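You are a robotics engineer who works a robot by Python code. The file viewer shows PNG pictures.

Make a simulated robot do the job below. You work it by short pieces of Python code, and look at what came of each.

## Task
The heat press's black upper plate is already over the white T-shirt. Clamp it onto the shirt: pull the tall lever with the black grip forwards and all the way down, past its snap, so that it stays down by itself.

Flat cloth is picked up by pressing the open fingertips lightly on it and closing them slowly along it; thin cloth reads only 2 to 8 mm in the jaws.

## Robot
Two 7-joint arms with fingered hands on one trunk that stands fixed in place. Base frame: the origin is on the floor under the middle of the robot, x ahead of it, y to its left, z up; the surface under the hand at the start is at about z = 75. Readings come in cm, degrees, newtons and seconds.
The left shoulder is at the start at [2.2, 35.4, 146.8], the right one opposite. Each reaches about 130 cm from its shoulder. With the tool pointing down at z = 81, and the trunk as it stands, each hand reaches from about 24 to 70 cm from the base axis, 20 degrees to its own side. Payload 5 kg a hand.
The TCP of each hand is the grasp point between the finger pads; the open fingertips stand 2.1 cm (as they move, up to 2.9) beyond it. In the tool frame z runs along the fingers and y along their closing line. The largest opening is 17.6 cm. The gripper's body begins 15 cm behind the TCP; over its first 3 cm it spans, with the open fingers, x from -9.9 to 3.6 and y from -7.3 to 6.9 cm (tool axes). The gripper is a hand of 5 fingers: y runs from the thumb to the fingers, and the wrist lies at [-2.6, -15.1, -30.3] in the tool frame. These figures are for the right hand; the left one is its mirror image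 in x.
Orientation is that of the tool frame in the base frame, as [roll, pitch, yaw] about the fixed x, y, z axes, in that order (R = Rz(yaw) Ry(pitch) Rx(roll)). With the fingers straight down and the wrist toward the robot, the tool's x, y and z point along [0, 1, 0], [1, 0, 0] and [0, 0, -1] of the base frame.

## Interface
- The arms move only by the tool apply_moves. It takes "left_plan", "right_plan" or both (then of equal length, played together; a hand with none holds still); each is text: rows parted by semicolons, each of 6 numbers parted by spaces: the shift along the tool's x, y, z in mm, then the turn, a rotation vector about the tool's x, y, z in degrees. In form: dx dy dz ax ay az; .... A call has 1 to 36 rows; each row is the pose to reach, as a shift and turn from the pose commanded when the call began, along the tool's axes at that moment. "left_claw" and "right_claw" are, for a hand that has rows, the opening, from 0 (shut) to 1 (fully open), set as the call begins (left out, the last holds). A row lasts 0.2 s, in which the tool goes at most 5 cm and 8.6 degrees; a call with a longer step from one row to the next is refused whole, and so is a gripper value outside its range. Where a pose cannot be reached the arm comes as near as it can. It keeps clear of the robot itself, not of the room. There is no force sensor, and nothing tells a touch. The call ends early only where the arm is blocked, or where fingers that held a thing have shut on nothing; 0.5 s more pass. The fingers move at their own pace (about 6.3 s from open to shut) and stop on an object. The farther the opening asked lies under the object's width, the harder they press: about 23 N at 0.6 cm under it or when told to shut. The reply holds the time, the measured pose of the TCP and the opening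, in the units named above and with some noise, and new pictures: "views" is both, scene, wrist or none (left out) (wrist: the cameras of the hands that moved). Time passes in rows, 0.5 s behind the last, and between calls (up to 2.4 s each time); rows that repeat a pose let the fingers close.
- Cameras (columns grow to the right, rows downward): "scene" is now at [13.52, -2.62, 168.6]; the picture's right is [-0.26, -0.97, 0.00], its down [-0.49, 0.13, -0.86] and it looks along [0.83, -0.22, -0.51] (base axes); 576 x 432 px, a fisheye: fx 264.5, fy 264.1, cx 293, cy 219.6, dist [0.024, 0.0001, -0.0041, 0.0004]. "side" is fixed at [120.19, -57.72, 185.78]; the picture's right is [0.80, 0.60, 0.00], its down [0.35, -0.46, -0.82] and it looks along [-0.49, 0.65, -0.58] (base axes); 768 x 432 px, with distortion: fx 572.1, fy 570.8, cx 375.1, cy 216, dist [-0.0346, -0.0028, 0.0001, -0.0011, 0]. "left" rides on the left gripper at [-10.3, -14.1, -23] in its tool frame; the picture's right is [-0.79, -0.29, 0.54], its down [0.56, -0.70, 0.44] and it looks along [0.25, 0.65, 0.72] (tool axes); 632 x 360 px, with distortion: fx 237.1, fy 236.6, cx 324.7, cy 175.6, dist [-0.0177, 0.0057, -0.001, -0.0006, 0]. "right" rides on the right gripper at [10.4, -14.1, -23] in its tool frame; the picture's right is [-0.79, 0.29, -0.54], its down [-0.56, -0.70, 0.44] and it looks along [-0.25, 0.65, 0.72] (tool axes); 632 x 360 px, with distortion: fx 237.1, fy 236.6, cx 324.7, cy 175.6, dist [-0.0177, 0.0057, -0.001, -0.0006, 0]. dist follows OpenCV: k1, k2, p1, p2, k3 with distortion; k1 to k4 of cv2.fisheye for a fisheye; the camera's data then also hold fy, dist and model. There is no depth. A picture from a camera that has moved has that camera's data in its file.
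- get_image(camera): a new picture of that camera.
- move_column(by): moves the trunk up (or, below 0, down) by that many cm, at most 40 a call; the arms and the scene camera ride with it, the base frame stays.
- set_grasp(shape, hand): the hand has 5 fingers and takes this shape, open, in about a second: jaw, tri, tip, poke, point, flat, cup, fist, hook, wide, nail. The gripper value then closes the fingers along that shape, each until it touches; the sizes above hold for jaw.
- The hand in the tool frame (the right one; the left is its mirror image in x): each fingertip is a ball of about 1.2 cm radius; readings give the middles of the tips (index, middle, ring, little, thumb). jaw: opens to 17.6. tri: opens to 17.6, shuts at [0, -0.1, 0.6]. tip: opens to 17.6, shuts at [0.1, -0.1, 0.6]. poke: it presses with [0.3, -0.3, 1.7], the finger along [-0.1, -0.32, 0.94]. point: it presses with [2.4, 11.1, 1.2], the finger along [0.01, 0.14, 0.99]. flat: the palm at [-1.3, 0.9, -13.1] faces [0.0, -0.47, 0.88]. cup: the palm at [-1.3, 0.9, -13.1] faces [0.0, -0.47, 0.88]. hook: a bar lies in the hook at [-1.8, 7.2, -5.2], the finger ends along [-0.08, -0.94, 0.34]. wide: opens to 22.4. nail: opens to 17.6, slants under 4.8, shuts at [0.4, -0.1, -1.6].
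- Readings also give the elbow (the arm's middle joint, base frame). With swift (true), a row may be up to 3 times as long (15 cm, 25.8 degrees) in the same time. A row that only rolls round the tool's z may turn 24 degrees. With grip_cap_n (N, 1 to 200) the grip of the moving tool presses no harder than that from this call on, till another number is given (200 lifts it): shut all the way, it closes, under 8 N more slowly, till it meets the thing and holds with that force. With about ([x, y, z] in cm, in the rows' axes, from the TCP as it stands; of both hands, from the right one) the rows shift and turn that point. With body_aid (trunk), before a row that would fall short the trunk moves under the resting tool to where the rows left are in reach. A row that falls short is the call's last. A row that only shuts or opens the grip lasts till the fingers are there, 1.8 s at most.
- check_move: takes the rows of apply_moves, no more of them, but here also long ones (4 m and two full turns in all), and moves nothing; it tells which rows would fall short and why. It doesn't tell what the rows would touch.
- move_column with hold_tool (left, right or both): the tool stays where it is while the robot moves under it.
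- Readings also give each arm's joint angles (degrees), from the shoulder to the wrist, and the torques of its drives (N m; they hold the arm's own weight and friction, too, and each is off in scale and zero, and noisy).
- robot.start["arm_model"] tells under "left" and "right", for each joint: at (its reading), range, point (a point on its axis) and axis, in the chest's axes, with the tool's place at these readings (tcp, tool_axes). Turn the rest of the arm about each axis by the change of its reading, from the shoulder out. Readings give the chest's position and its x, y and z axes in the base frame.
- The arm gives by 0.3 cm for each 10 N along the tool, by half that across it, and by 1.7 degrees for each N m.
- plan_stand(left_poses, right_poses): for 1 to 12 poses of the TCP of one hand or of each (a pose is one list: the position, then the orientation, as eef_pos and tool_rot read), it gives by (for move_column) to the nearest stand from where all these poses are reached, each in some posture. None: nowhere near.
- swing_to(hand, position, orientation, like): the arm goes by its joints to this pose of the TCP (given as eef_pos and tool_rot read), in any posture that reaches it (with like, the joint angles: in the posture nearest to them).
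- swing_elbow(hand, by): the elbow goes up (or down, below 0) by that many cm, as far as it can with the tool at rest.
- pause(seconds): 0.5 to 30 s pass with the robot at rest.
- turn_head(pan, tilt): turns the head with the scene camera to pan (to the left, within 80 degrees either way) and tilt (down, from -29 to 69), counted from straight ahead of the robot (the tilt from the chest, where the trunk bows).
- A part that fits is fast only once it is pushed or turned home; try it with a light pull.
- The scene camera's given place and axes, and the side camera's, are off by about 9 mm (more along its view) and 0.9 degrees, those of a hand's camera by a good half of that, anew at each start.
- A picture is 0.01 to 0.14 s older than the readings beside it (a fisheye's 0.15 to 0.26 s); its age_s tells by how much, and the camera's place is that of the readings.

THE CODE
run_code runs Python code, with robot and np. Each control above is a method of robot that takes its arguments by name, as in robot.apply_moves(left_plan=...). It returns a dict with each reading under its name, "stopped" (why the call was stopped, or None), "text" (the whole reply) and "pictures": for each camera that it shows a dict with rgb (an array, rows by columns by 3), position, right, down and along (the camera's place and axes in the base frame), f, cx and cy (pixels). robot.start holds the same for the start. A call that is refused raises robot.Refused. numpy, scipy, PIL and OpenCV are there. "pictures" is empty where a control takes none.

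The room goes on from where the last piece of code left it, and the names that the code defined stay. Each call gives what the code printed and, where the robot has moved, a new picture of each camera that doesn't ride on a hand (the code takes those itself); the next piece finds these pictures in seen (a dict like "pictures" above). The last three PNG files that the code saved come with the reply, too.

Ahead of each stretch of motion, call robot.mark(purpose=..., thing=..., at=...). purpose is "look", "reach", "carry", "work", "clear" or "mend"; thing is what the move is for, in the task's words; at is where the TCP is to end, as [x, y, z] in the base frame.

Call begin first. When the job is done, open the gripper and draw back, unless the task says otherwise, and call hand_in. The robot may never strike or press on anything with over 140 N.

Request:
begin()

```text
The code runs in /workdir/runs/start0.
time: 0.0
left_eef_pos: [71.66, 18.81, 143.76]
left_tool_rot: [180.0, -0.1, 90.0]
left_opening: 17.55
left_shape: jaw
left_fingertips: [[-1.09, 10.01, 0.55], [1.89, 9.99, 0.66], [4.77, 10.12, 0.06], [7.52, 9.79, -3.16], [-0.06, -10.08, 0.34]]
left_joint angles: [103.2, 37.1, -70.8, 110.9, 72.6, -100.1, 69.0]
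left_joint torques: [56.46, 3.41, 33.48, -5.83, -5.85, 2.56, 0.6]
left_elbow: [42.79, 62.75, 157.45]
right_eef_pos: [75.35, -44.37, 149.64]
right_tool_rot: [-179.9, 0.1, 90.0]
right_opening: 17.55
right_shape: jaw
right_fingertips: [[1.06, 10.01, 0.58], [-1.96, 9.95, 0.7], [-4.76, 10.14, -0.09], [-7.45, 9.75, -3.24], [-0.03, -10.11, 0.44]]
right_joint angles: [94.6, 53.3, -53.0, 102.3, -107.4, 102.5, -139.4]
right_joint torques: [49.31, -6.16, 31.29, -4.89, -3.8, -4.49, -0.28]
right_elbow: [34.18, -73.53, 151.38]
trunk travel left (down, up): [-62.6, 17.5]
chest position: [2.27, 0.04, 146.73]
chest axes: [[0.9998, -0.0002, -0.0207], [0.0002, 1.0, 0.0], [0.0207, 0.0, 0.9998]]
head pan, tilt: [-14.9, 29.9]
at 0 s; pictures: scene, side
```

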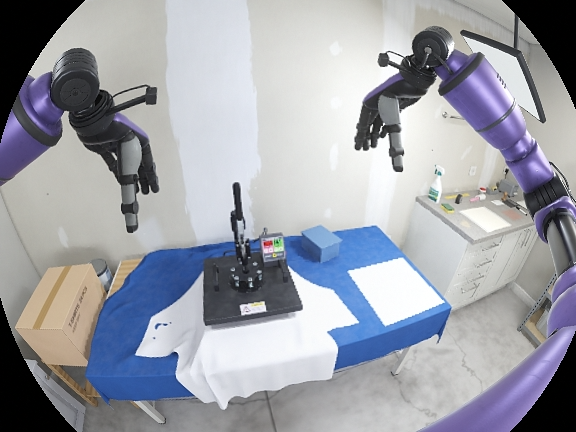

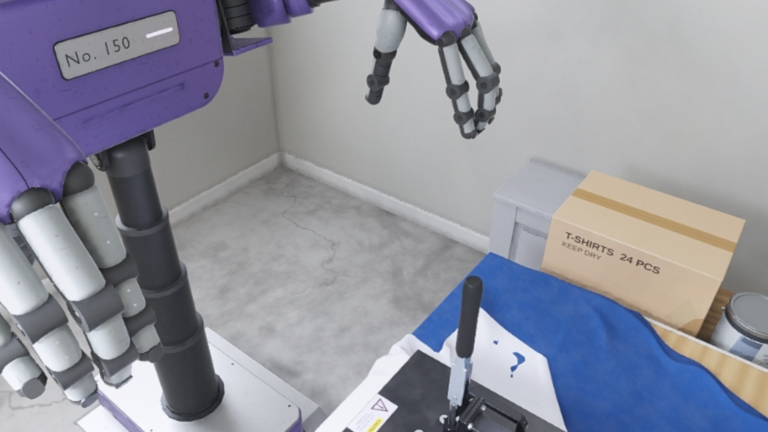

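```python
from PIL import Image
import cv2, json
print(robot.start.keys())
print(robot.start['arm_model'])
P={}
for c in ['scene','side','left','right']:
    r=robot.get_image(camera=c)
    P[c]=r['pictures'][c]
    print(c,{k:v for k,v in P[c].items() if k!='rgb'})
def crop(p,box,s,name):
    im=Image.fromarray(p['rgb']).crop(box); im=im.resize((int(im.width*s),int(im.height*s)),Image.BICUBIC); im.save(name)
crop(P['scene'],(180,170,330,340),6,'a.png')
Image.fromarray(np.vstack([P['left']['rgb'],P['right']['rgb']])).resize((1264,1440),Image.BICUBIC).save('b.png')
crop(P['side'],(340,260,580,432),5,'c.png')
```

```text
dict_keys(['stopped', 'text', 'time', 'left_eef_pos', 'left_tool_rot', 'left_opening', 'left_shape', 'left_fingertips', 'left_joint angles', 'left_joint torques', 'left_elbow', 'right_eef_pos', 'right_tool_rot', 'right_opening', 'right_shape', 'right_fingertips', 'right_joint angles', 'right_joint torques', 'right_elbow', 'trunk travel left (down, up)', 'chest position', 'chest axes', 'head pan, tilt', 'pictures', 'arm_model'])
{'left': {'at': [103.23, 37.06, -70.84, 110.93, 72.59, -100.09, 68.98], 'range': [[-66.0, 170.0], [-23.0, 147.0], [-147.0, 147.0], [2.0, 144.0], [-164.0, 164.0], [-115.0, 115.0], [-172.0, 172.0]], 'point': [[-0.13, 26.84, 0.03], [-0.13, 35.42, 0.03], [11.46, 44.44, 2.93], [40.25, 62.73, 11.38], [45.96, 50.25, 17.91], [51.12, 21.45, 29.11], [54.58, 21.45, 24.83]], 'axis': [[0.0, -1.0, 0.0], [-0.2429, 0.0, 0.9701], [-0.7741, -0.6027, -0.1938], [0.4213, -0.2619, -0.8683], [-0.1647, 0.9194, -0.3573], [-0.7249, -0.3585, -0.5882], [-0.6296, -0.0015, 0.7769]], 'slides': [False, False, False, False, False, False, False], 'tcp': [67.25, 18.87, -0.61], 'tool_axes': [[-0.0008, 1.0, 0.0013], [0.9994, 0.0007, 0.0353], [0.0353, 0.0014, -0.9994]]},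 'right': {'at': [94.65, 53.33, -53.05, 102.27, -107.39, 102.49, -139.39], 'range': [[-66.0, 170.0], [-23.0, 147.0], [-147.0, 147.0], [2.0, 144.0], [-164.0, 164.0], [-115.0, 115.0], [-172.0, 172.0]], 'point': [[-0.13, -26.84, 0.03], [-0.13, -35.41, 0.03], [8.77, -47.42, 0.88], [31.68, -73.7, 5.3], [40.78, -66.81, 15.34], [54.6, -46.86, 35.16], [58.05, -46.87, 30.88]], 'axis': [[0.0, -1.0, 0.0], [0.0955, 0.0, -0.9954], [0.5945, -0.8021, 0.057], [-0.5562, -0.359, 0.7495], [0.4411, 0.6368, 0.6324], [-0.5058, 0.7585, -0.4109], [0.6284, -0.0023, -0.7779]], 'slides': [False, False, False, False, False, False, False], 'tcp': [70.69, -44.32, 5.41], 'tool_axes': [[0.0007, 1.0, -0.0024], [0.9994, -0.0006, 0.0337], [0.0337, -0.0024, -0.9994]]}}
scene {'position': array([ 13.52,  -2.62, 168.6 ]), 'right': array([-0.2579, -0.9662,  0.0037]), 'down': array([-0.494 ,  0.1285, -0.8599]), 'along': array([ 0.8303, -0.2236, -0.5105]), 'f': 264.5, 'cx': 293.0, 'cy': 219.6, 'fy': 264.1, 'dist': array([ 0.024 ,  0.0001, -0.0041,  0.0004]), 'model': 'fisheye', 'age_s': 0.222}
side {'position': array([120.19, -57.72, 185.78]), 'right': array([0.7972, 0.6037, 0.    ]), 'down': array([ 0.3492, -0.461 , -0.8158]), 'along': array([-0.4925,  0.6504, -0.5783]), 'f': 572.1, 'cx': 375.1, 'cy': 216.0, 'fy': 570.8, 'dist': array([-0.0346, -0.0028,  0.0001, -0.0011,  0.    ]), 'model': 'radial', 'age_s': 0.028}
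left {'position': array([ 57.5 ,   8.38, 166.69]), 'right': array([-0.2866, -0.7902, -0.5416]), 'down': array([-0.7027,  0.5578, -0.4418]), 'along': array([ 0.6512,  0.2539, -0.7152]), 'f': 237.1, 'cx': 324.7, 'cy': 175.6, 'fy': 236.6, 'dist': array([-0.0177,  0.0057, -0.001 , -0.0006,  0.    ]), 'model': 'radial', 'age_s': 0.026}
right {'position': array([ 61.16, -33.97, 172.67]), 'right': array([ 0.2873, -0.7899,  0.5417]), 'down': array([-0.7031, -0.558 , -0.4407]), 'along': array([ 0.6504, -0.2543, -0.7157]), 'f': 237.1, 'cx': 324.7, 'cy': 175.6, 'fy': 236.6, 'dist': array([-0.0177,  0.0057, -0.001 , -0.0006,  0.    ]), 'model': 'radial', 'age_s': 0.027}
at 0 s; pictures: a.png, b.png, c.png
```

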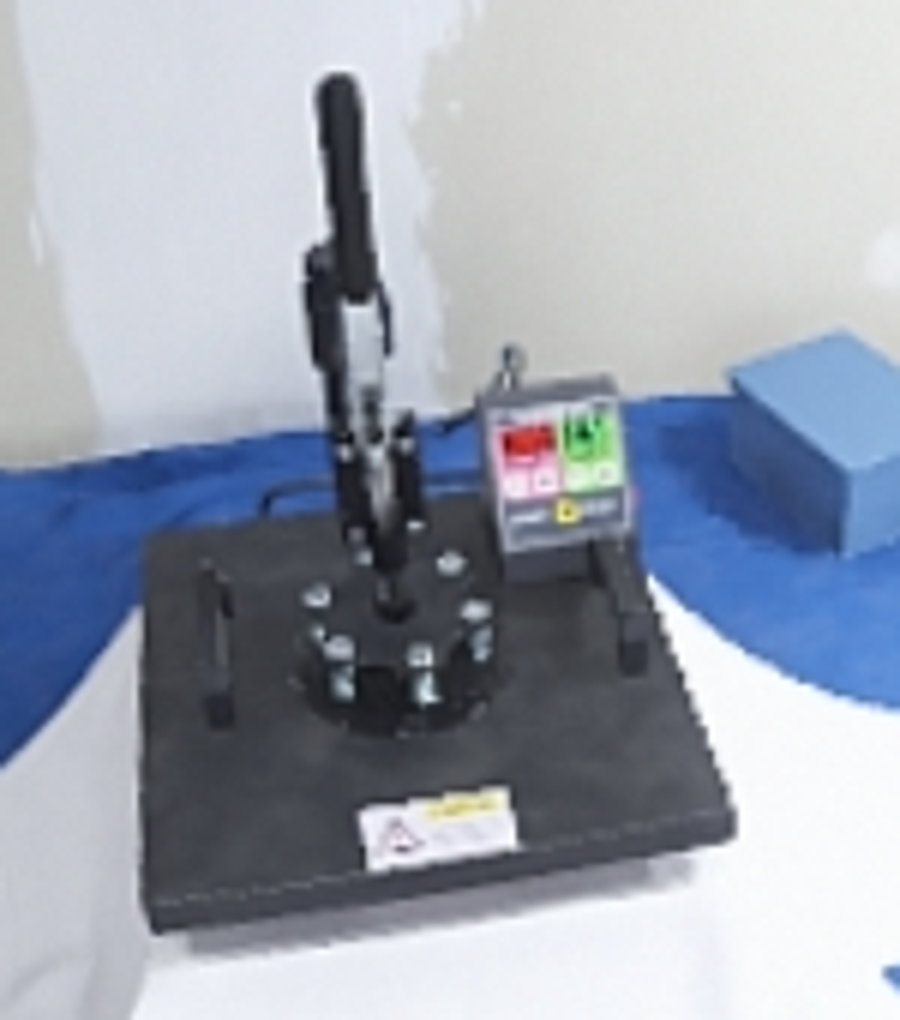

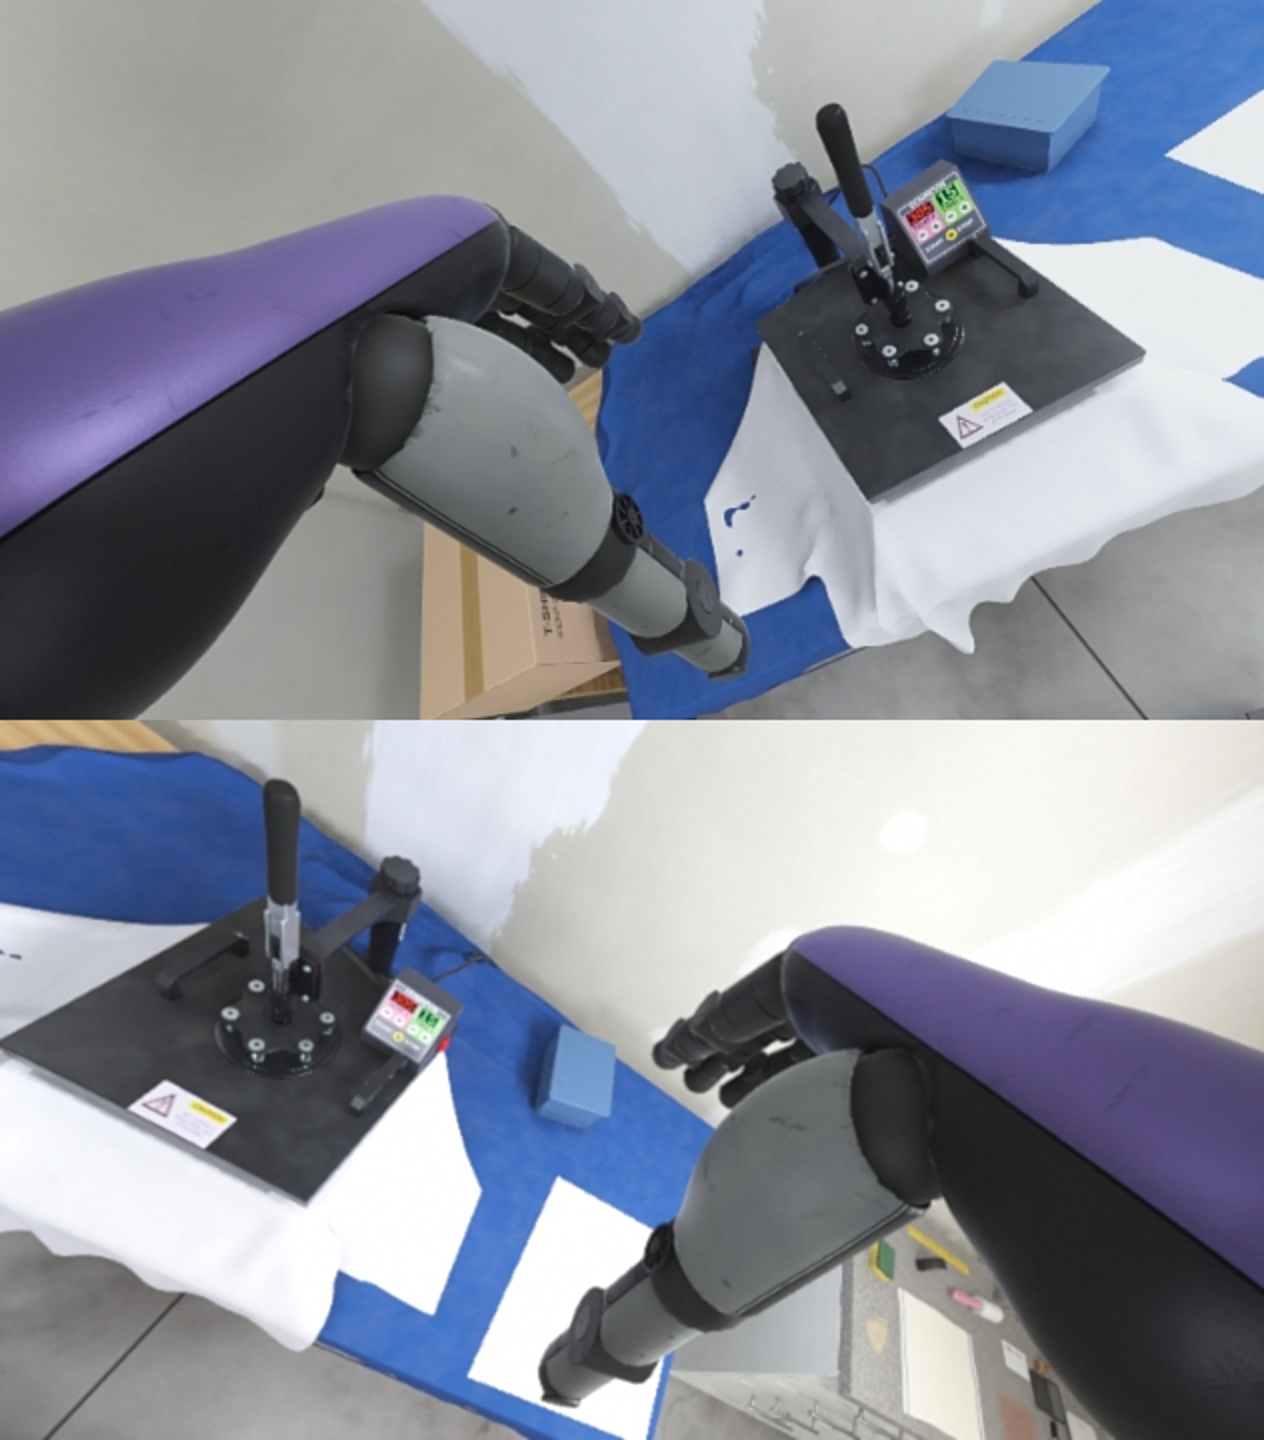

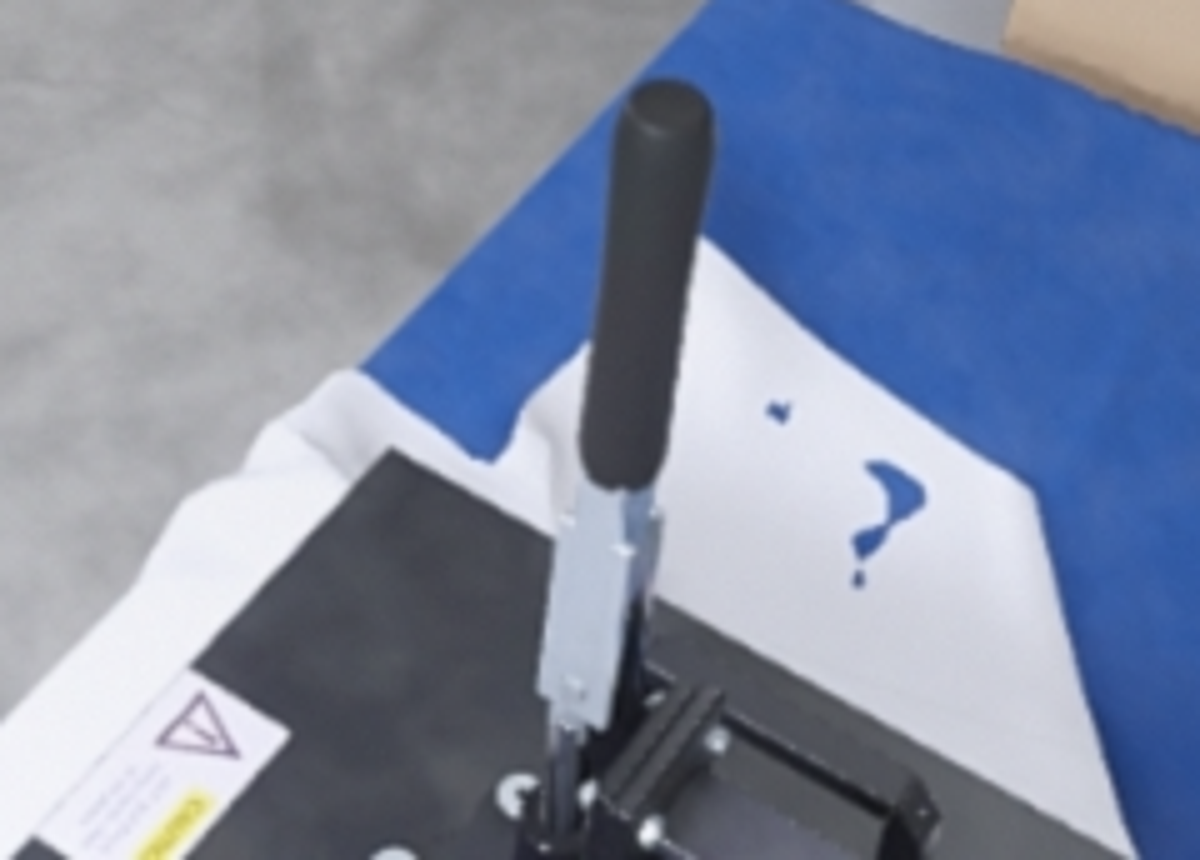

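```python
def avg(c,n=8):
    ims=[]
    for i in range(n):
        p=robot.get_image(camera=c)['pictures'][c]; ims.append(p['rgb'].astype(float))
    p=dict(p); p['rgb']=np.clip(np.mean(ims,0),0,255).astype(np.uint8); return p
for c in P: P[c]=avg(c)
from PIL import ImageDraw
def crop(p,box,s,name,gam=1.0,grid=10):
    a=(255*(p['rgb']/255.)**gam).astype(np.uint8)
    im=Image.fromarray(a).crop(box); im=im.resize((int(im.width*s),int(im.height*s)),Image.BICUBIC)
    d=ImageDraw.Draw(im)
    if grid:
        for x in range((box[0]//grid+1)*grid,box[2],grid):
            X=(x+.5-box[0])*s; d.line([(X,0),(X,8)],fill='red'); d.text((X+2,8),str(x),fill='red')
        for y in range((box[1]//grid+1)*grid,box[3],grid):
            Y=(y+.5-box[1])*s; d.line([(0,Y),(8,Y)],fill='red'); d.text((10,Y-5),str(y),fill='red')
    if name: im.save(name)
    return im
crop(P['left'],(375,40,505,200),8,'a.png',.6)
crop(P['right'],(95,20,240,190),8,'b.png',.6)
crop(P['side'],(420,330,540,432),10,'c.png',.6)
```

```text
at 0 s; pictures: a.png, b.png, c.png
```

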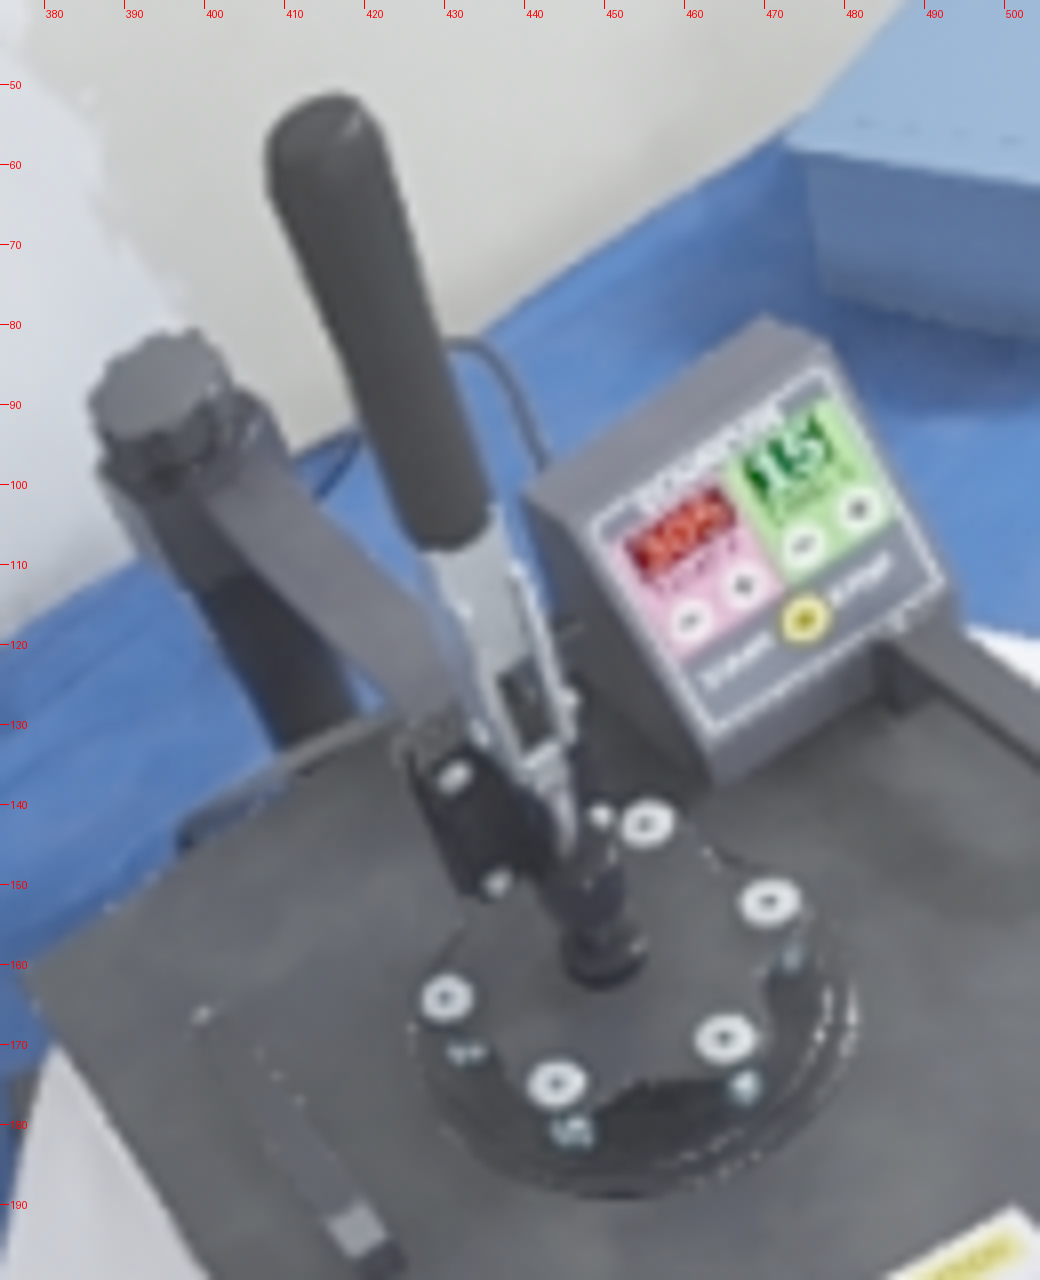

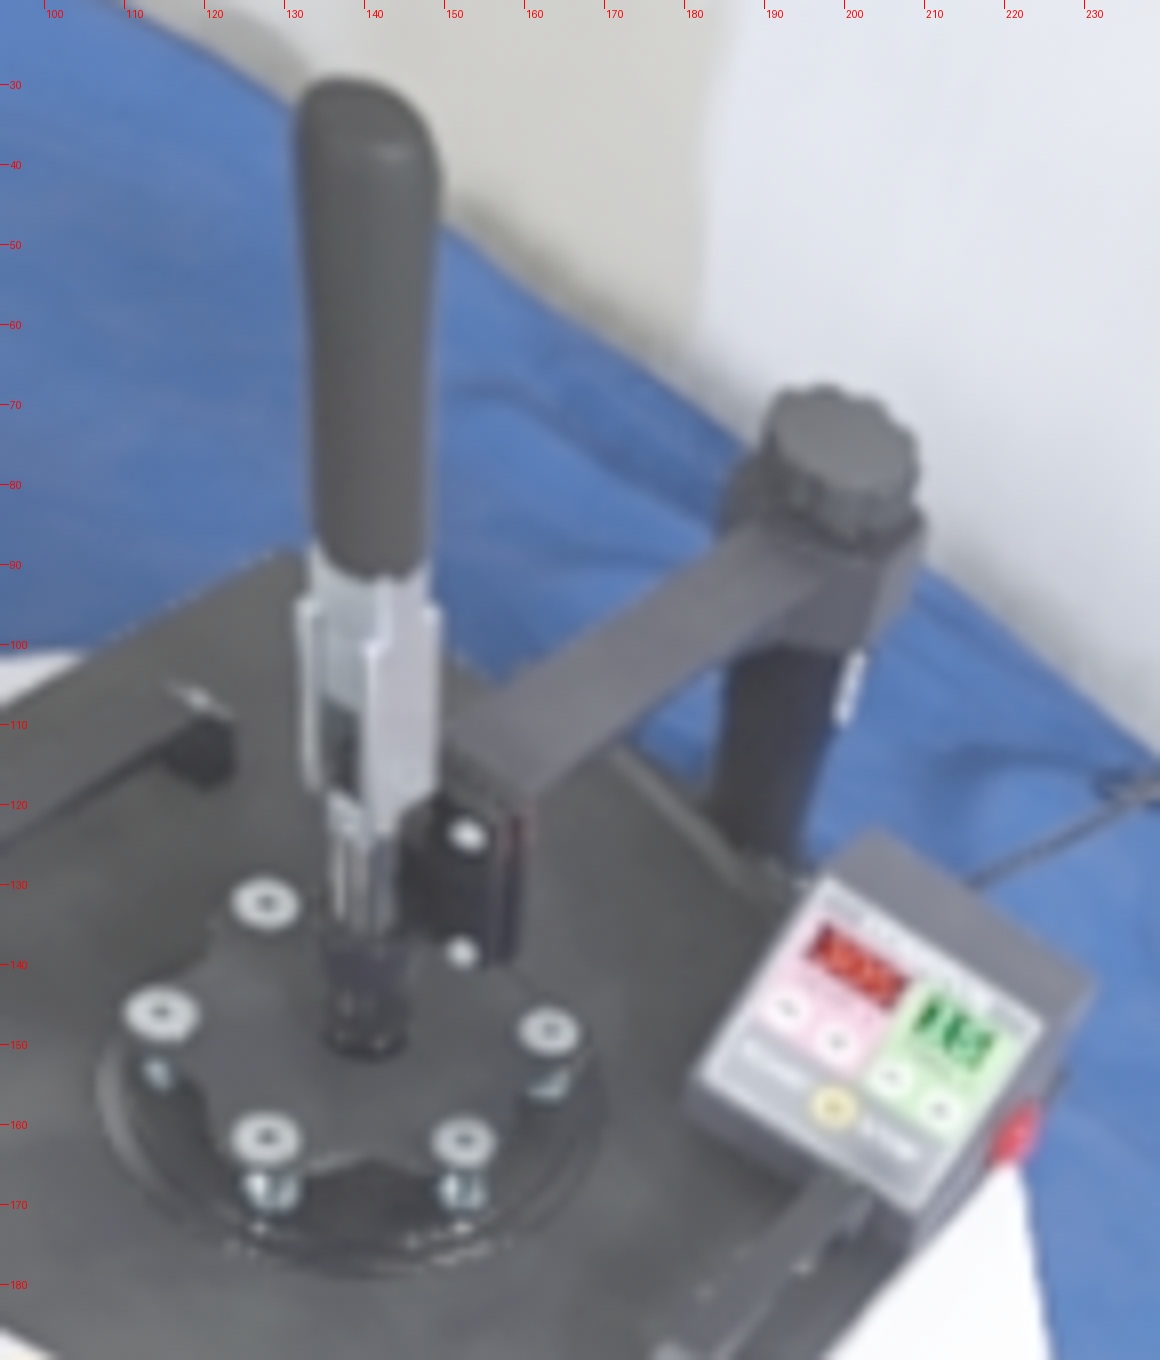

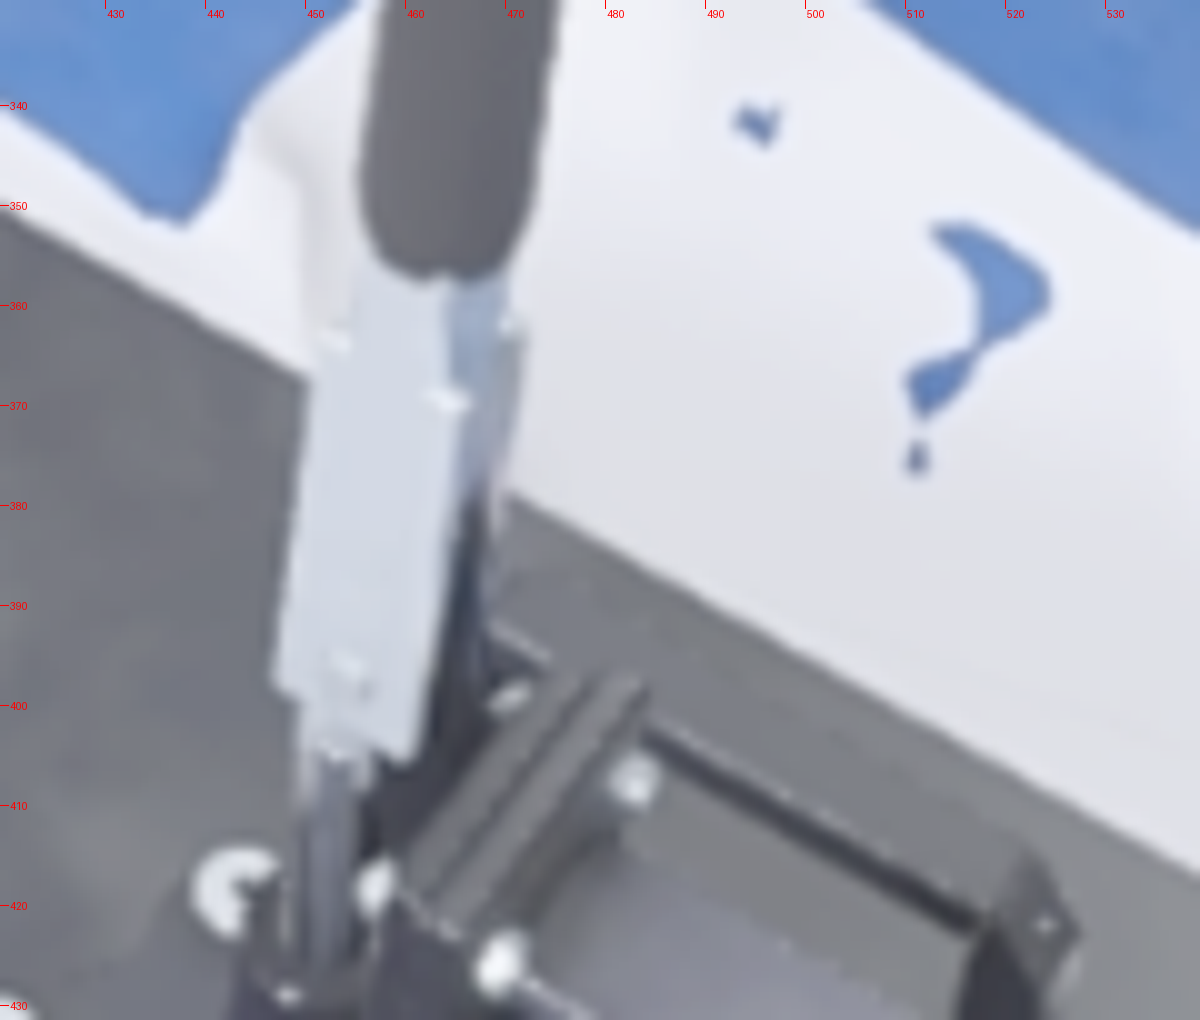

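```python
from scipy.spatial.transform import Rotation as Ro
from scipy.optimize import least_squares
def K(p): return np.array([[p['f'],0,p['cx']],[0,p['fy'],p['cy']],[0,0,1.]])
def Rc(p): return np.array([p['right'],p['down'],p['along']])
def ray(p,uv):
    uv=np.array(uv,float).reshape(1,1,2)
    if p['model']=='fisheye': n=cv2.fisheye.undistortPoints(uv,K(p),np.array(p['dist']))
    else: n=cv2.undistortPoints(uv,K(p),np.array(p['dist']))
    d=Rc(p).T@np.array([*n.ravel(),1]); return np.array(p['position']),d/np.linalg.norm(d)
def proj(p,X):
    X=np.atleast_2d(X).astype(float); c=((X-p['position'])@Rc(p).T).reshape(-1,1,3)
    if p['model']=='fisheye': u,_=cv2.fisheye.projectPoints(c,np.zeros(3),np.zeros(3),K(p),np.array(p['dist']))
    else: u,_=cv2.projectPoints(c,np.zeros(3),np.zeros(3),K(p),np.array(p['dist']))
    return u.reshape(-1,2)
def tri(obs,PP):
    A=np.zeros((3,3));b=np.zeros(3)
    for c,uv in obs.items():
        o,d=ray(PP[c],uv); M=np.eye(3)-np.outer(d,d); A+=M;b+=M@o
    X=np.linalg.solve(A,b)
    return X,{c:np.round(proj(PP[c],X)[0]-uv,1) for c,uv in obs.items()}
sc=lambda x,y:(180+x/6-.5,170+y/6-.5)
O={'top':dict(side=(473.1,280.5),left=(414.3,55.3),right=(140.5,34),scene=sc(338,78)),
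'A':dict(left=(430.2,164.2),right=(127.7,132.3),scene=sc(318,597),side=(443.7,418.3)),
'B':dict(left=(444,174.8),right=(114.6,146),scene=sc(340,648)),
'C':dict(left=(465,169.2),right=(127.8,161.7),scene=sc(420,655)),
'D':dict(left=(470.6,152.2),right=(152.4,162.2),scene=sc(477,609)),
'E':dict(left=(455.2,142.4),right=(163.1,148.3),scene=sc(450,563)),
'yel':dict(left=(475,116.9),right=(198.6,157.9),scene=sc(568,511)),
'FL':dict(side=(417.8,349),left=(433.8,248),scene=sc(150,905)),
'FR':dict(left=(571.5,175),right=(152.3,237),scene=sc(735,812)),
'knob':dict(left=(394.2,87.5),right=(199.5,74.5)),
'gripbot':dict(side=(464,352),left=(430.5,104),right=(140.7,88),scene=sc(358,295)),
}
for k,o in O.items(): 
    X,e=tri(o,P); print(k,X.round(1),e)
crop(P['left'],(360,130,590,270),6,'a.png',.7)
crop(P['right'],(0,80,240,260),6,'b.png',.7)
crop(P['scene'],(215,175,295,300),10,'c.png',.6)
```

```text
top [ 96.5  -5.3 135.9] {'side': array([-0.7, -1.6]), 'left': array([-1.9,  5.2]), 'right': array([2.9, 3.9]), 'scene': array([ 0.4, -2.6])}
A [ 95.1  -0.8 100.7] {'left': array([4.2, 3.1]), 'right': array([-2.8,  4.8]), 'scene': array([ 2.3, -3.2]), 'side': array([14.3, -3.8])}
B [92.  -0.9 98.5] {'left': array([-1.5,  3.1]), 'right': array([1.6, 2.4]), 'scene': array([ 0.2, -2.5])}
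C [90.1 -6.1 98.5] {'left': array([-1.7,  3.3]), 'right': array([1.3, 2. ]), 'scene': array([ 0.5, -2.4])}
D [ 93.6 -10.4  98.6] {'left': array([-1.5,  3.3]), 'right': array([1.2, 1.8]), 'scene': array([ 0.4, -2.3])}
E [99.1 -9.4 98.4] {'left': array([-1.5,  3.4]), 'right': array([1.1, 1.9]), 'scene': array([ 0.5, -2.5])}
yel [102.8 -18.5  98.5] {'left': array([-1.4,  3.6]), 'right': array([0.9, 1.5]), 'scene': array([ 0.5, -2.4])}
FL [77.5 13.1 92.3] {'side': array([-1.6,  1.9]), 'left': array([-1.4,  2.4]), 'scene': array([ 0.5, -1.7])}
FR [ 76.9 -23.3  93.5] {'left': array([-4.2,  4.4]), 'right': array([1.2, 3.7]), 'scene': array([ 0.1, -3.3])}
knob [118.   -5.3 114.9] {'left': array([0.1, 0.1]), 'right': array([ 0. , -0.1])}
gripbot [ 96.5  -5.2 122. ] {'side': array([-0.3, -1.5]), 'left': array([-1.9,  4.7]), 'right': array([2.9, 3.3]), 'scene': array([ 0.4, -2.8])}
at 0 s; pictures: a.png, b.png, c.png
```

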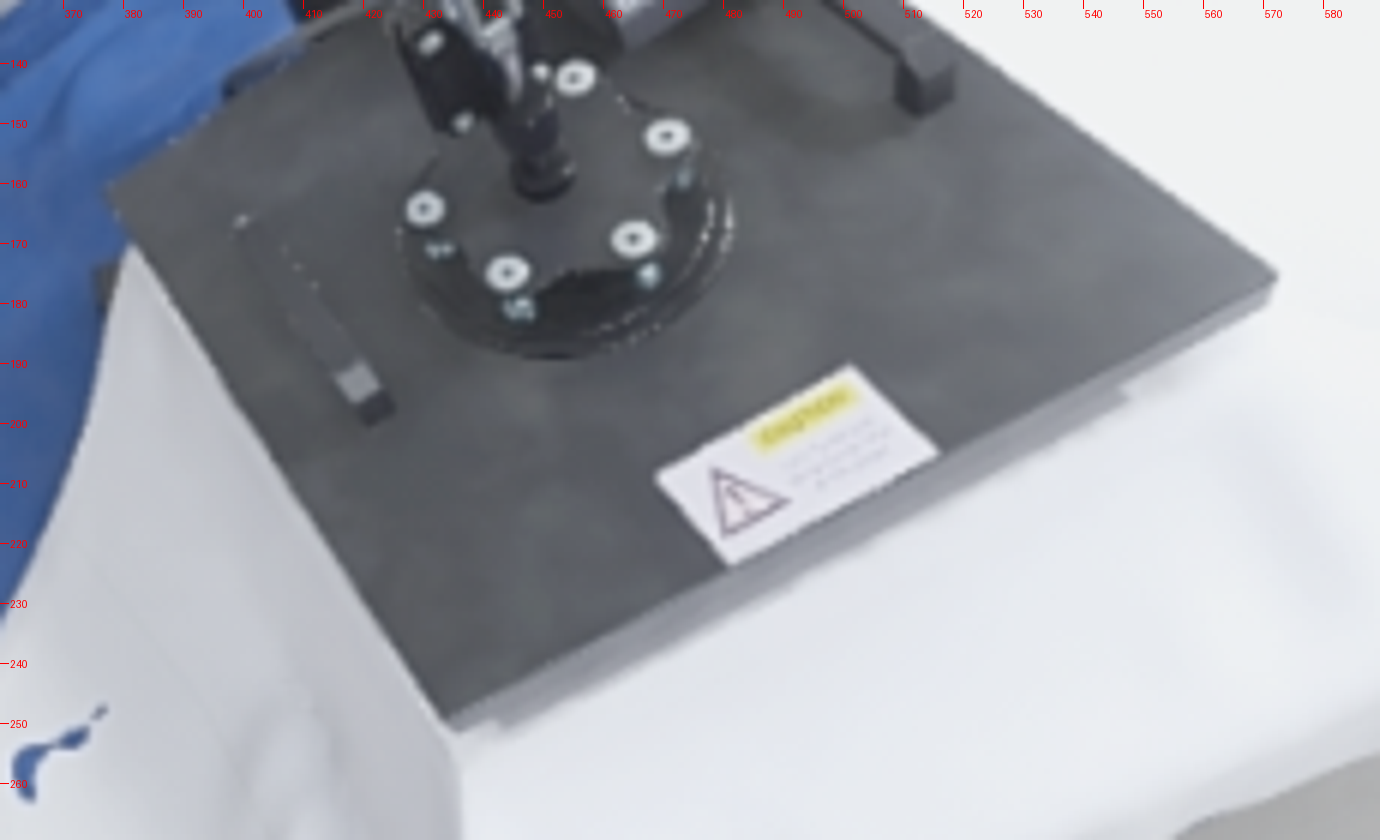

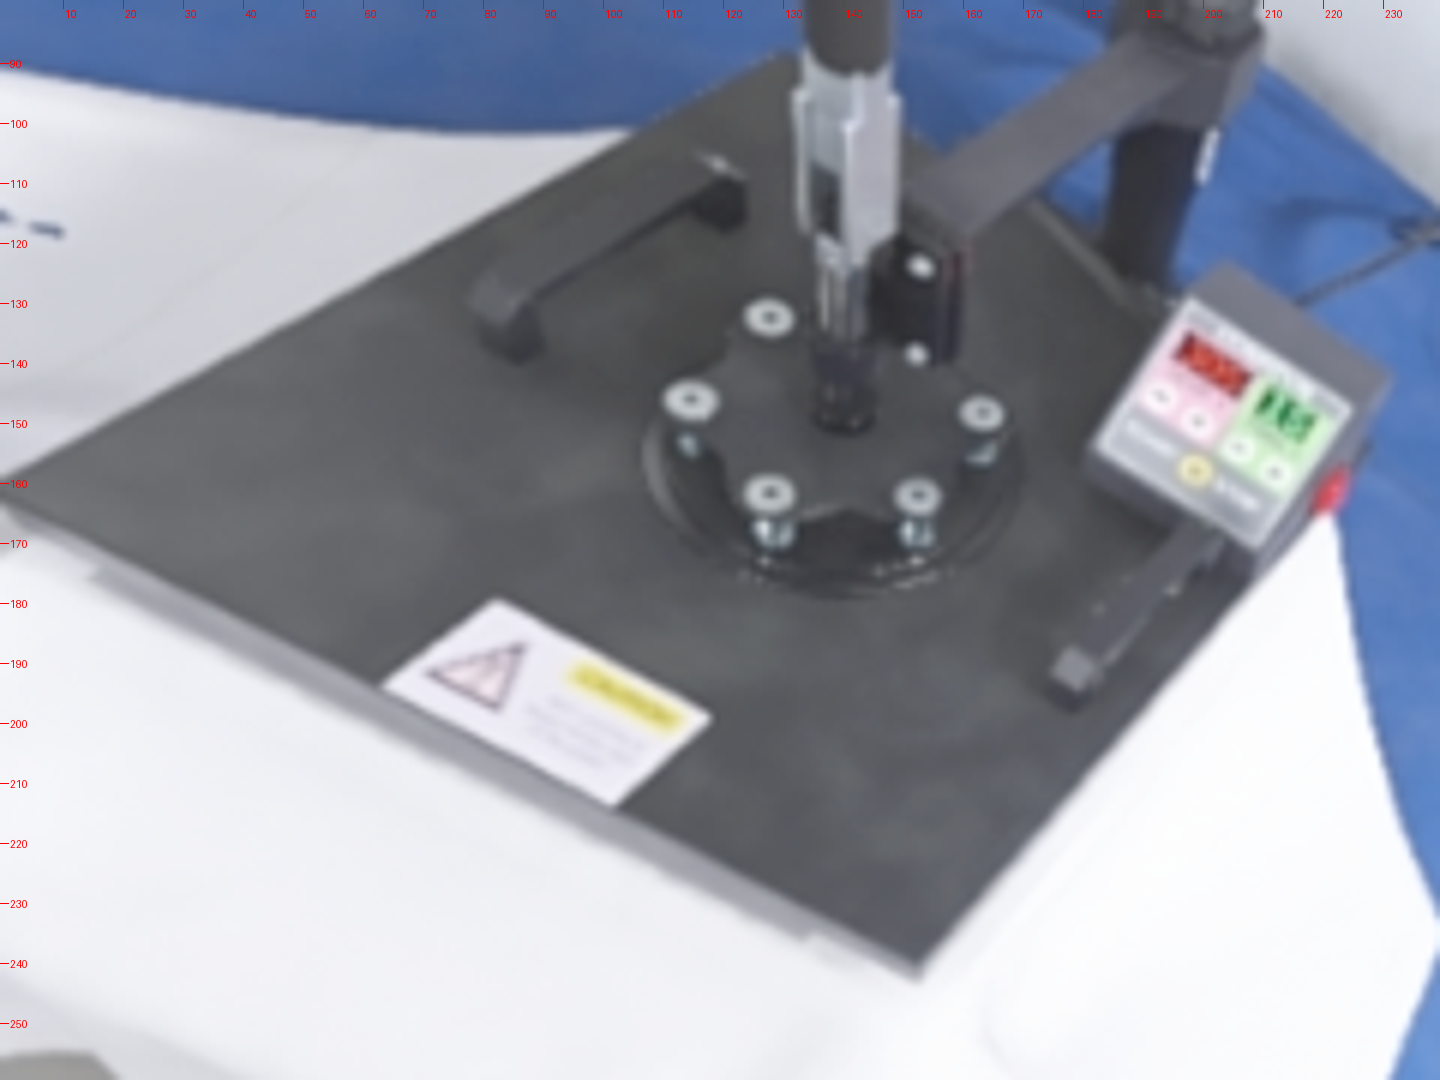

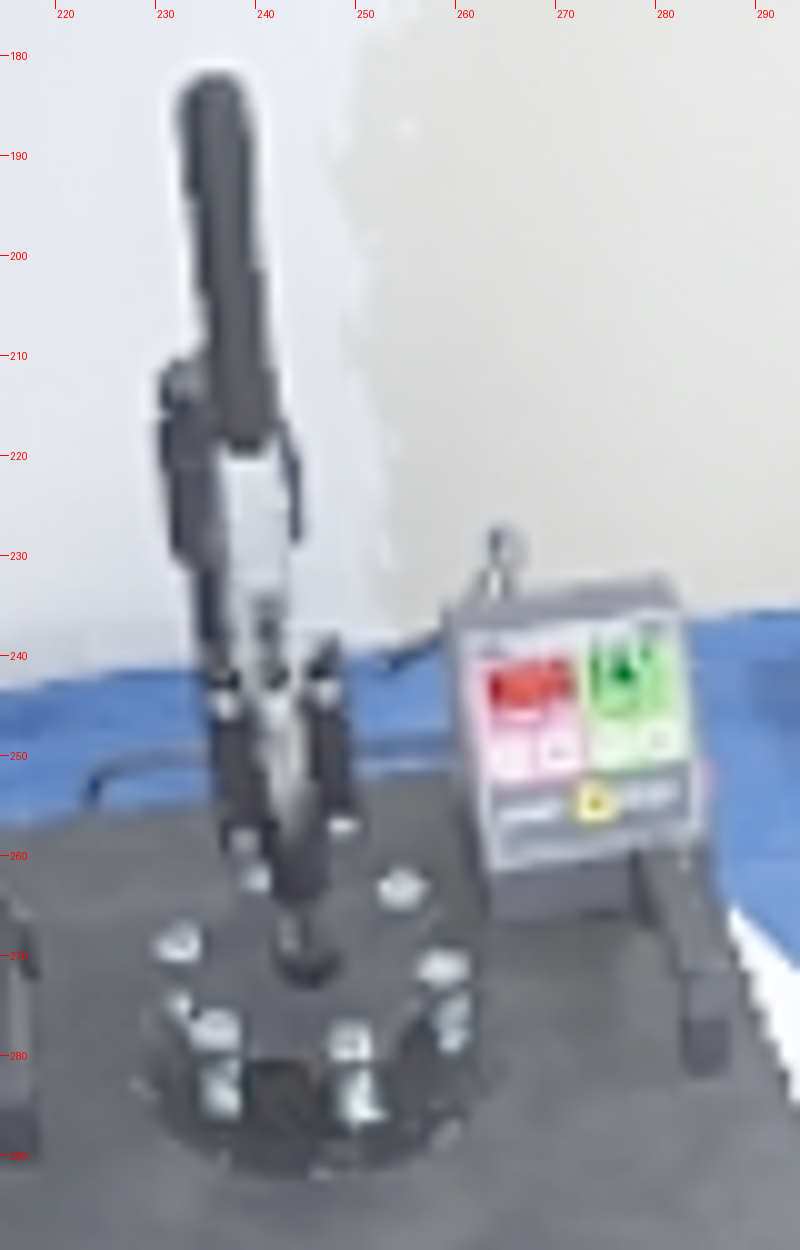

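```python
O['A'].pop('side'); O['B']['side']=(443.7,418.3)
O['FL']=dict(side=(417.8,349),left=(433.7,249),scene=sc(150,905))
O['FR']=dict(left=(572.5,175.2),right=(152.5,240),scene=sc(735,812))
O['l1']=dict(left=(468.5,208.3),right=(82.3,179),scene=sc(358,806),side=(340+290/5-.5,260+733/5-.5))
O['l2']=dict(left=(501.3,190.1),right=(118.3,199),scene=sc(510,786))
O['l3']=dict(left=(516.2,205.2),right=(101.5,214),scene=sc(518,848))
O['l4']=dict(left=(481,223.9),right=(62.7,193.7),scene=sc(367,872),side=(340+191/5-.5,260+669/5-.5))
O['RL']=dict(left=(377,160.5),right=(130,87.5),scene=sc(145,535))
cams=['scene','side','left','right']
sig={'scene':(.7,.6),'side':(.7,.6),'left':(.35,.35),'right':(.35,.35)}
def adj(p,v):
    q=dict(p); R=Ro.from_rotvec(np.radians(v[3:6])).as_matrix()
    q['position']=np.array(p['position'])+v[:3]
    for k in ['right','down','along']: q[k]=R@np.array(p[k])
    return q
keys=list(O)
def res(x):
    r=[];PP={}
    for i,c in enumerate(cams):
        v=x[6*i:6*i+6];PP[c]=adj(P[c],v); r+=list(v[:3]/sig[c][0])+list(v[3:]/sig[c][1])
    for j,k in enumerate(keys):
        X=x[24+3*j:27+3*j]
        for c,uv in O[k].items(): r+=list((proj(PP[c],X)[0]-uv)/(1.2 if k in('top','gripbot','knob') else .4))
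    return np.array(r)
x0=np.r_[np.zeros(24),np.concatenate([tri(O[k],P)[0] for k in keys])]
s=least_squares(res,x0,loss='soft_l1'); print(s.cost,s.x[:24].reshape(4,6).round(2))
Q={c:adj(P[c],s.x[6*i:6*i+6]) for i,c in enumerate(cams)}
camadj={c:s.x[6*i:6*i+6] for i,c in enumerate(cams)}
for k,o in O.items(): 
    X,e=tri(o,Q); print(k,X.round(1),e)
def onY(p,uv,y):
    o,d=ray(p,uv); return o+d*(y-o[1])/d[1]
def onZ(p,uv,z):
    o,d=ray(p,uv); return o+d*(z-o[2])/d[2]
print('pin',tri(dict(side=(454.8,397.3),left=(445.6,127.3)),Q))
for y in(-6,-6.5,-7): print(y,[onY(Q['side'],u,y).round(1) for u in [(454.8,397.3),(447,398),(460.5,405.5),(451.5,363),(464.5,370),(453,404.5),(448,429)]])
```

```text
12.889765572839455 [[-0.28 -0.29  0.8  -0.02 -0.5  -0.17]
 [-0.2   0.45 -0.03  0.22  0.08  0.45]
 [ 0.06  0.09 -0.19  0.46  0.04 -0.12]
 [ 0.05 -0.12  0.05 -0.43 -0.02 -0.07]]
top [ 96.2  -5.6 136.6] {'side': array([-0.3, -0. ]), 'left': array([-0.1, -0.3]), 'right': array([ 0.2, -0. ]), 'scene': array([-0.1,  0.2])}
A [97.8 -0.2 98.8] {'left': array([-0. , -0.1]), 'right': array([-0.,  0.]), 'scene': array([-0.,  0.])}
B [92.2 -1.2 98.9] {'left': array([ 0.2, -0. ]), 'right': array([-0.1,  0.1]), 'scene': array([-0.1, -0.1]), 'side': array([0.1, 0.2])}
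C [90.4 -6.3 98.8] {'left': array([ 0., -0.]), 'right': array([-0. , -0.1]), 'scene': array([0. , 0.1])}
D [ 93.8 -10.6  98.9] {'left': array([ 0.2, -0.2]), 'right': array([ 0. , -0.2]), 'scene': array([-0.1,  0.2])}
E [99.4 -9.6 98.8] {'left': array([0. , 0.1]), 'right': array([ 0. , -0.1]), 'scene': array([ 0., -0.])}
yel [103.1 -18.8  98.8] {'left': array([ 0.2, -0.1]), 'right': array([ 0.1, -0.2]), 'scene': array([-0.1,  0.1])}
FL [77.2 13.  93.8] {'side': array([-0.6,  0.7]), 'left': array([0.4, 0. ]), 'scene': array([-0.7, -0.3])}
FR [ 77.  -23.8  93.4] {'left': array([-0.6,  0.5]), 'right': array([0.1, 0.3]), 'scene': array([ 0.1, -0.3])}
knob [119.5  -5.2 113.3] {'left': array([0., 0.]), 'right': array([ 0., -0.])}
gripbot [ 96.3  -5.5 122.8] {'side': array([-0. ,  0.2]), 'left': array([0.1, 0.4]), 'right': array([0.1, 0.2]), 'scene': array([-0.1, -0.3])}
l1 [82.2 -0.9 94.1] {'left': array([-0.1, -0.2]), 'right': array([-0.1, -0.1]), 'scene': array([0.4, 0.3]), 'side': array([ 0.6, -0.6])}
l2 [ 82.1 -10.3  93.9] {'left': array([ 0.4, -0.2]), 'right': array([ 0.2, -0. ]), 'scene': array([-0.3,  0.1])}
l3 [ 77.1 -10.1  93.6] {'left': array([-0.3,  0.1]), 'right': array([-0.2, -0.2]), 'scene': array([0.4, 0. ])}
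l4 [77.2 -0.7 93.6] {'left': array([-0.3, -0.1]), 'right': array([-0., -0.]), 'scene': array([0.2, 0.1]), 'side': array([-0.1, -0.1])}
RL [114.4  13.   93.8] {'left': array([-0.1,  0.4]), 'right': array([0.2, 0.3]), 'scene': array([ 0. , -0.3])}
pin (array([ 95.92456386,  -6.5620337 , 113.29651674]), {'side': array([-2.3,  0.7]), 'left': array([-1.6, -0.2])})
-6 [array([ 96.,  -6., 113.]), array([ 94.7,  -6. , 111.8]), array([ 97.2,  -6. , 111.9]), array([ 94.8,  -6. , 120. ]), array([ 97.,  -6., 120.]), array([ 95.9,  -6. , 111.1]), array([ 95.6,  -6. , 104.4])]
-6.5 [array([ 96.3,  -6.5, 113.7]), array([ 95. ,  -6.5, 112.5]), array([ 97.4,  -6.5, 112.6]), array([ 95. ,  -6.5, 120.6]), array([ 97.2,  -6.5, 120.6]), array([ 96.1,  -6.5, 111.8]), array([ 95.8,  -6.5, 105.2])]
-7 [array([ 96.5,  -7. , 114.4]), array([ 95.2,  -7. , 113.2]), array([ 97.6,  -7. , 113.3]), array([ 95.3,  -7. , 121.2]), array([ 97.4,  -7. , 121.3]), array([ 96.4,  -7. , 112.5]), array([ 96.1,  -7. , 106. ])]
at 0 s; pictures: none, as the robot has not moved
```

```python
PIV=np.array([96.2,-5.5,113.8])
def pose(r,h='left'): return np.array(r[h+'_eef_pos'],float),Ro.from_euler('xyz',r[h+'_tool_rot'],degrees=True).as_matrix()
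def rv(v): return Ro.from_rotvec(np.radians(v)).as_matrix()
BAR=np.array([1.8,7.8,-6.0]); RAD=18.0
def leverpose(th,phi=35,bar=None,rad=None,piv=None):
    bar=BAR if bar is None else np.array(bar); rad=RAD if rad is None else rad; piv=PIV if piv is None else piv
    R0=np.array([[0,0,-1],[1,0,0],[0,-1,0.]]).T
    R0=rv([0,0,-(62-phi)])@R0
    L=rv([0,-th,0]); R=L@R0
    return piv+L@np.array([0,0,rad])-R@bar,R
def rows(cur,poses):
    p0,R0=cur; out=[]
    for p,R in poses:
        d=R0.T@(p-p0)*10; a=np.degrees(Ro.from_matrix(R0.T@R).as_rotvec())
        out.append(' '.join('%.2f'%v for v in [*d,*a]))
    return '; '.join(out)
cur=pose(robot.start)
W=np.array([2.6,-15.1,-30.3]); CAM=np.array([-10.3,-14.1,-23])
for phi in (30,35,40,45):
    ps=[leverpose(0,phi+10,bar=[1.8,1,5]),leverpose(0,phi+5,bar=[1.8,2,-5])]+[leverpose(t,phi) for t in range(0,121,15)]
    print(phi,[ (p+R@W).round(0).tolist() for p,R in ps])
    print(robot.check_move(left_plan=rows(cur,ps))['text'])
```

```text
30 [[94.0, 33.0, 131.0], [92.0, 25.0, 131.0], [90.0, 27.0, 131.0], [85.0, 27.0, 129.0], [82.0, 27.0, 125.0], [79.0, 27.0, 121.0], [78.0, 27.0, 117.0], [78.0, 27.0, 112.0], [79.0, 27.0, 107.0], [81.0, 27.0, 103.0], [85.0, 27.0, 100.0]]
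every row is in reach
left fingertips at the last pose, as now bent (base frame): [[78.8, -12.1, 102.0], [81.4, -12.2, 103.4], [83.7, -11.7, 105.3], [85.3, -8.8, 107.9], [88.2, -1.3, 87.9]]
35 [[91.0, 33.0, 131.0], [90.0, 24.0, 131.0], [87.0, 27.0, 131.0], [83.0, 27.0, 128.0], [79.0, 27.0, 124.0], [77.0, 27.0, 119.0], [77.0, 27.0, 114.0], [77.0, 27.0, 109.0], [79.0, 27.0, 104.0], [82.0, 27.0, 100.0], [86.0, 27.0, 97.0]]
left hand would fall short: row 11 (row 11: the arm is stretched; short by 1.6 cm and 4.0 degrees; the last pose is in reach with the trunk moved by -5.0 cm; with body_aid the robot looks for a place from which the rows are in reach)
left fingertips at the last pose, as now bent (base frame): [[78.5, -12.3, 102.5], [81.1, -12.3, 104.0], [83.4, -11.8, 105.8], [85.1, -8.8, 108.2], [88.4, -2.9, 87.6]]
40 [[88.0, 32.0, 131.0], [87.0, 24.0, 131.0], [84.0, 26.0, 131.0], [80.0, 26.0, 127.0], [77.0, 26.0, 123.0], [75.0, 26.0, 117.0], [75.0, 26.0, 112.0], [76.0, 26.0, 107.0], [79.0, 26.0, 102.0], [83.0, 26.0, 98.0], [87.0, 26.0, 95.0]]
left hand would fall short: row 11 (row 11: the arm is stretched; short by 4.0 cm and 12.0 degrees; the last pose is in reach with the trunk moved by -10.0 cm; with body_aid the robot looks for a place from which the rows are in reach)
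left fingertips at the last pose, as now bent (base frame): [[78.2, -12.3, 103.0], [80.8, -12.4, 104.5], [83.1, -11.8, 106.3], [85.0, -8.7, 108.4], [88.4, -4.6, 87.5]]
45 [[85.0, 31.0, 131.0], [85.0, 23.0, 131.0], [81.0, 24.0, 131.0], [77.0, 24.0, 127.0], [75.0, 24.0, 121.0], [74.0, 24.0, 116.0], [74.0, 24.0, 110.0], [76.0, 24.0, 104.0], [79.0, 24.0, 99.0], [83.0, 24.0, 95.0], [89.0, 24.0, 92.0]]
left hand would fall short: row 10, 11 (row 10: the arm is stretched; short by 0.5 cm and 1.0 degrees; the last pose is in reach with the trunk moved by -15.0 cm; with body_aid the robot looks for a place from which the rows are in reach)
left fingertips at the last pose, as now bent (base frame): [[77.9, -12.3, 103.5], [80.5, -12.4, 105.0], [82.8, -11.8, 106.7], [84.8, -8.6, 108.7], [88.4, -6.3, 87.5]]
at 0 s; pictures: scene, side
```

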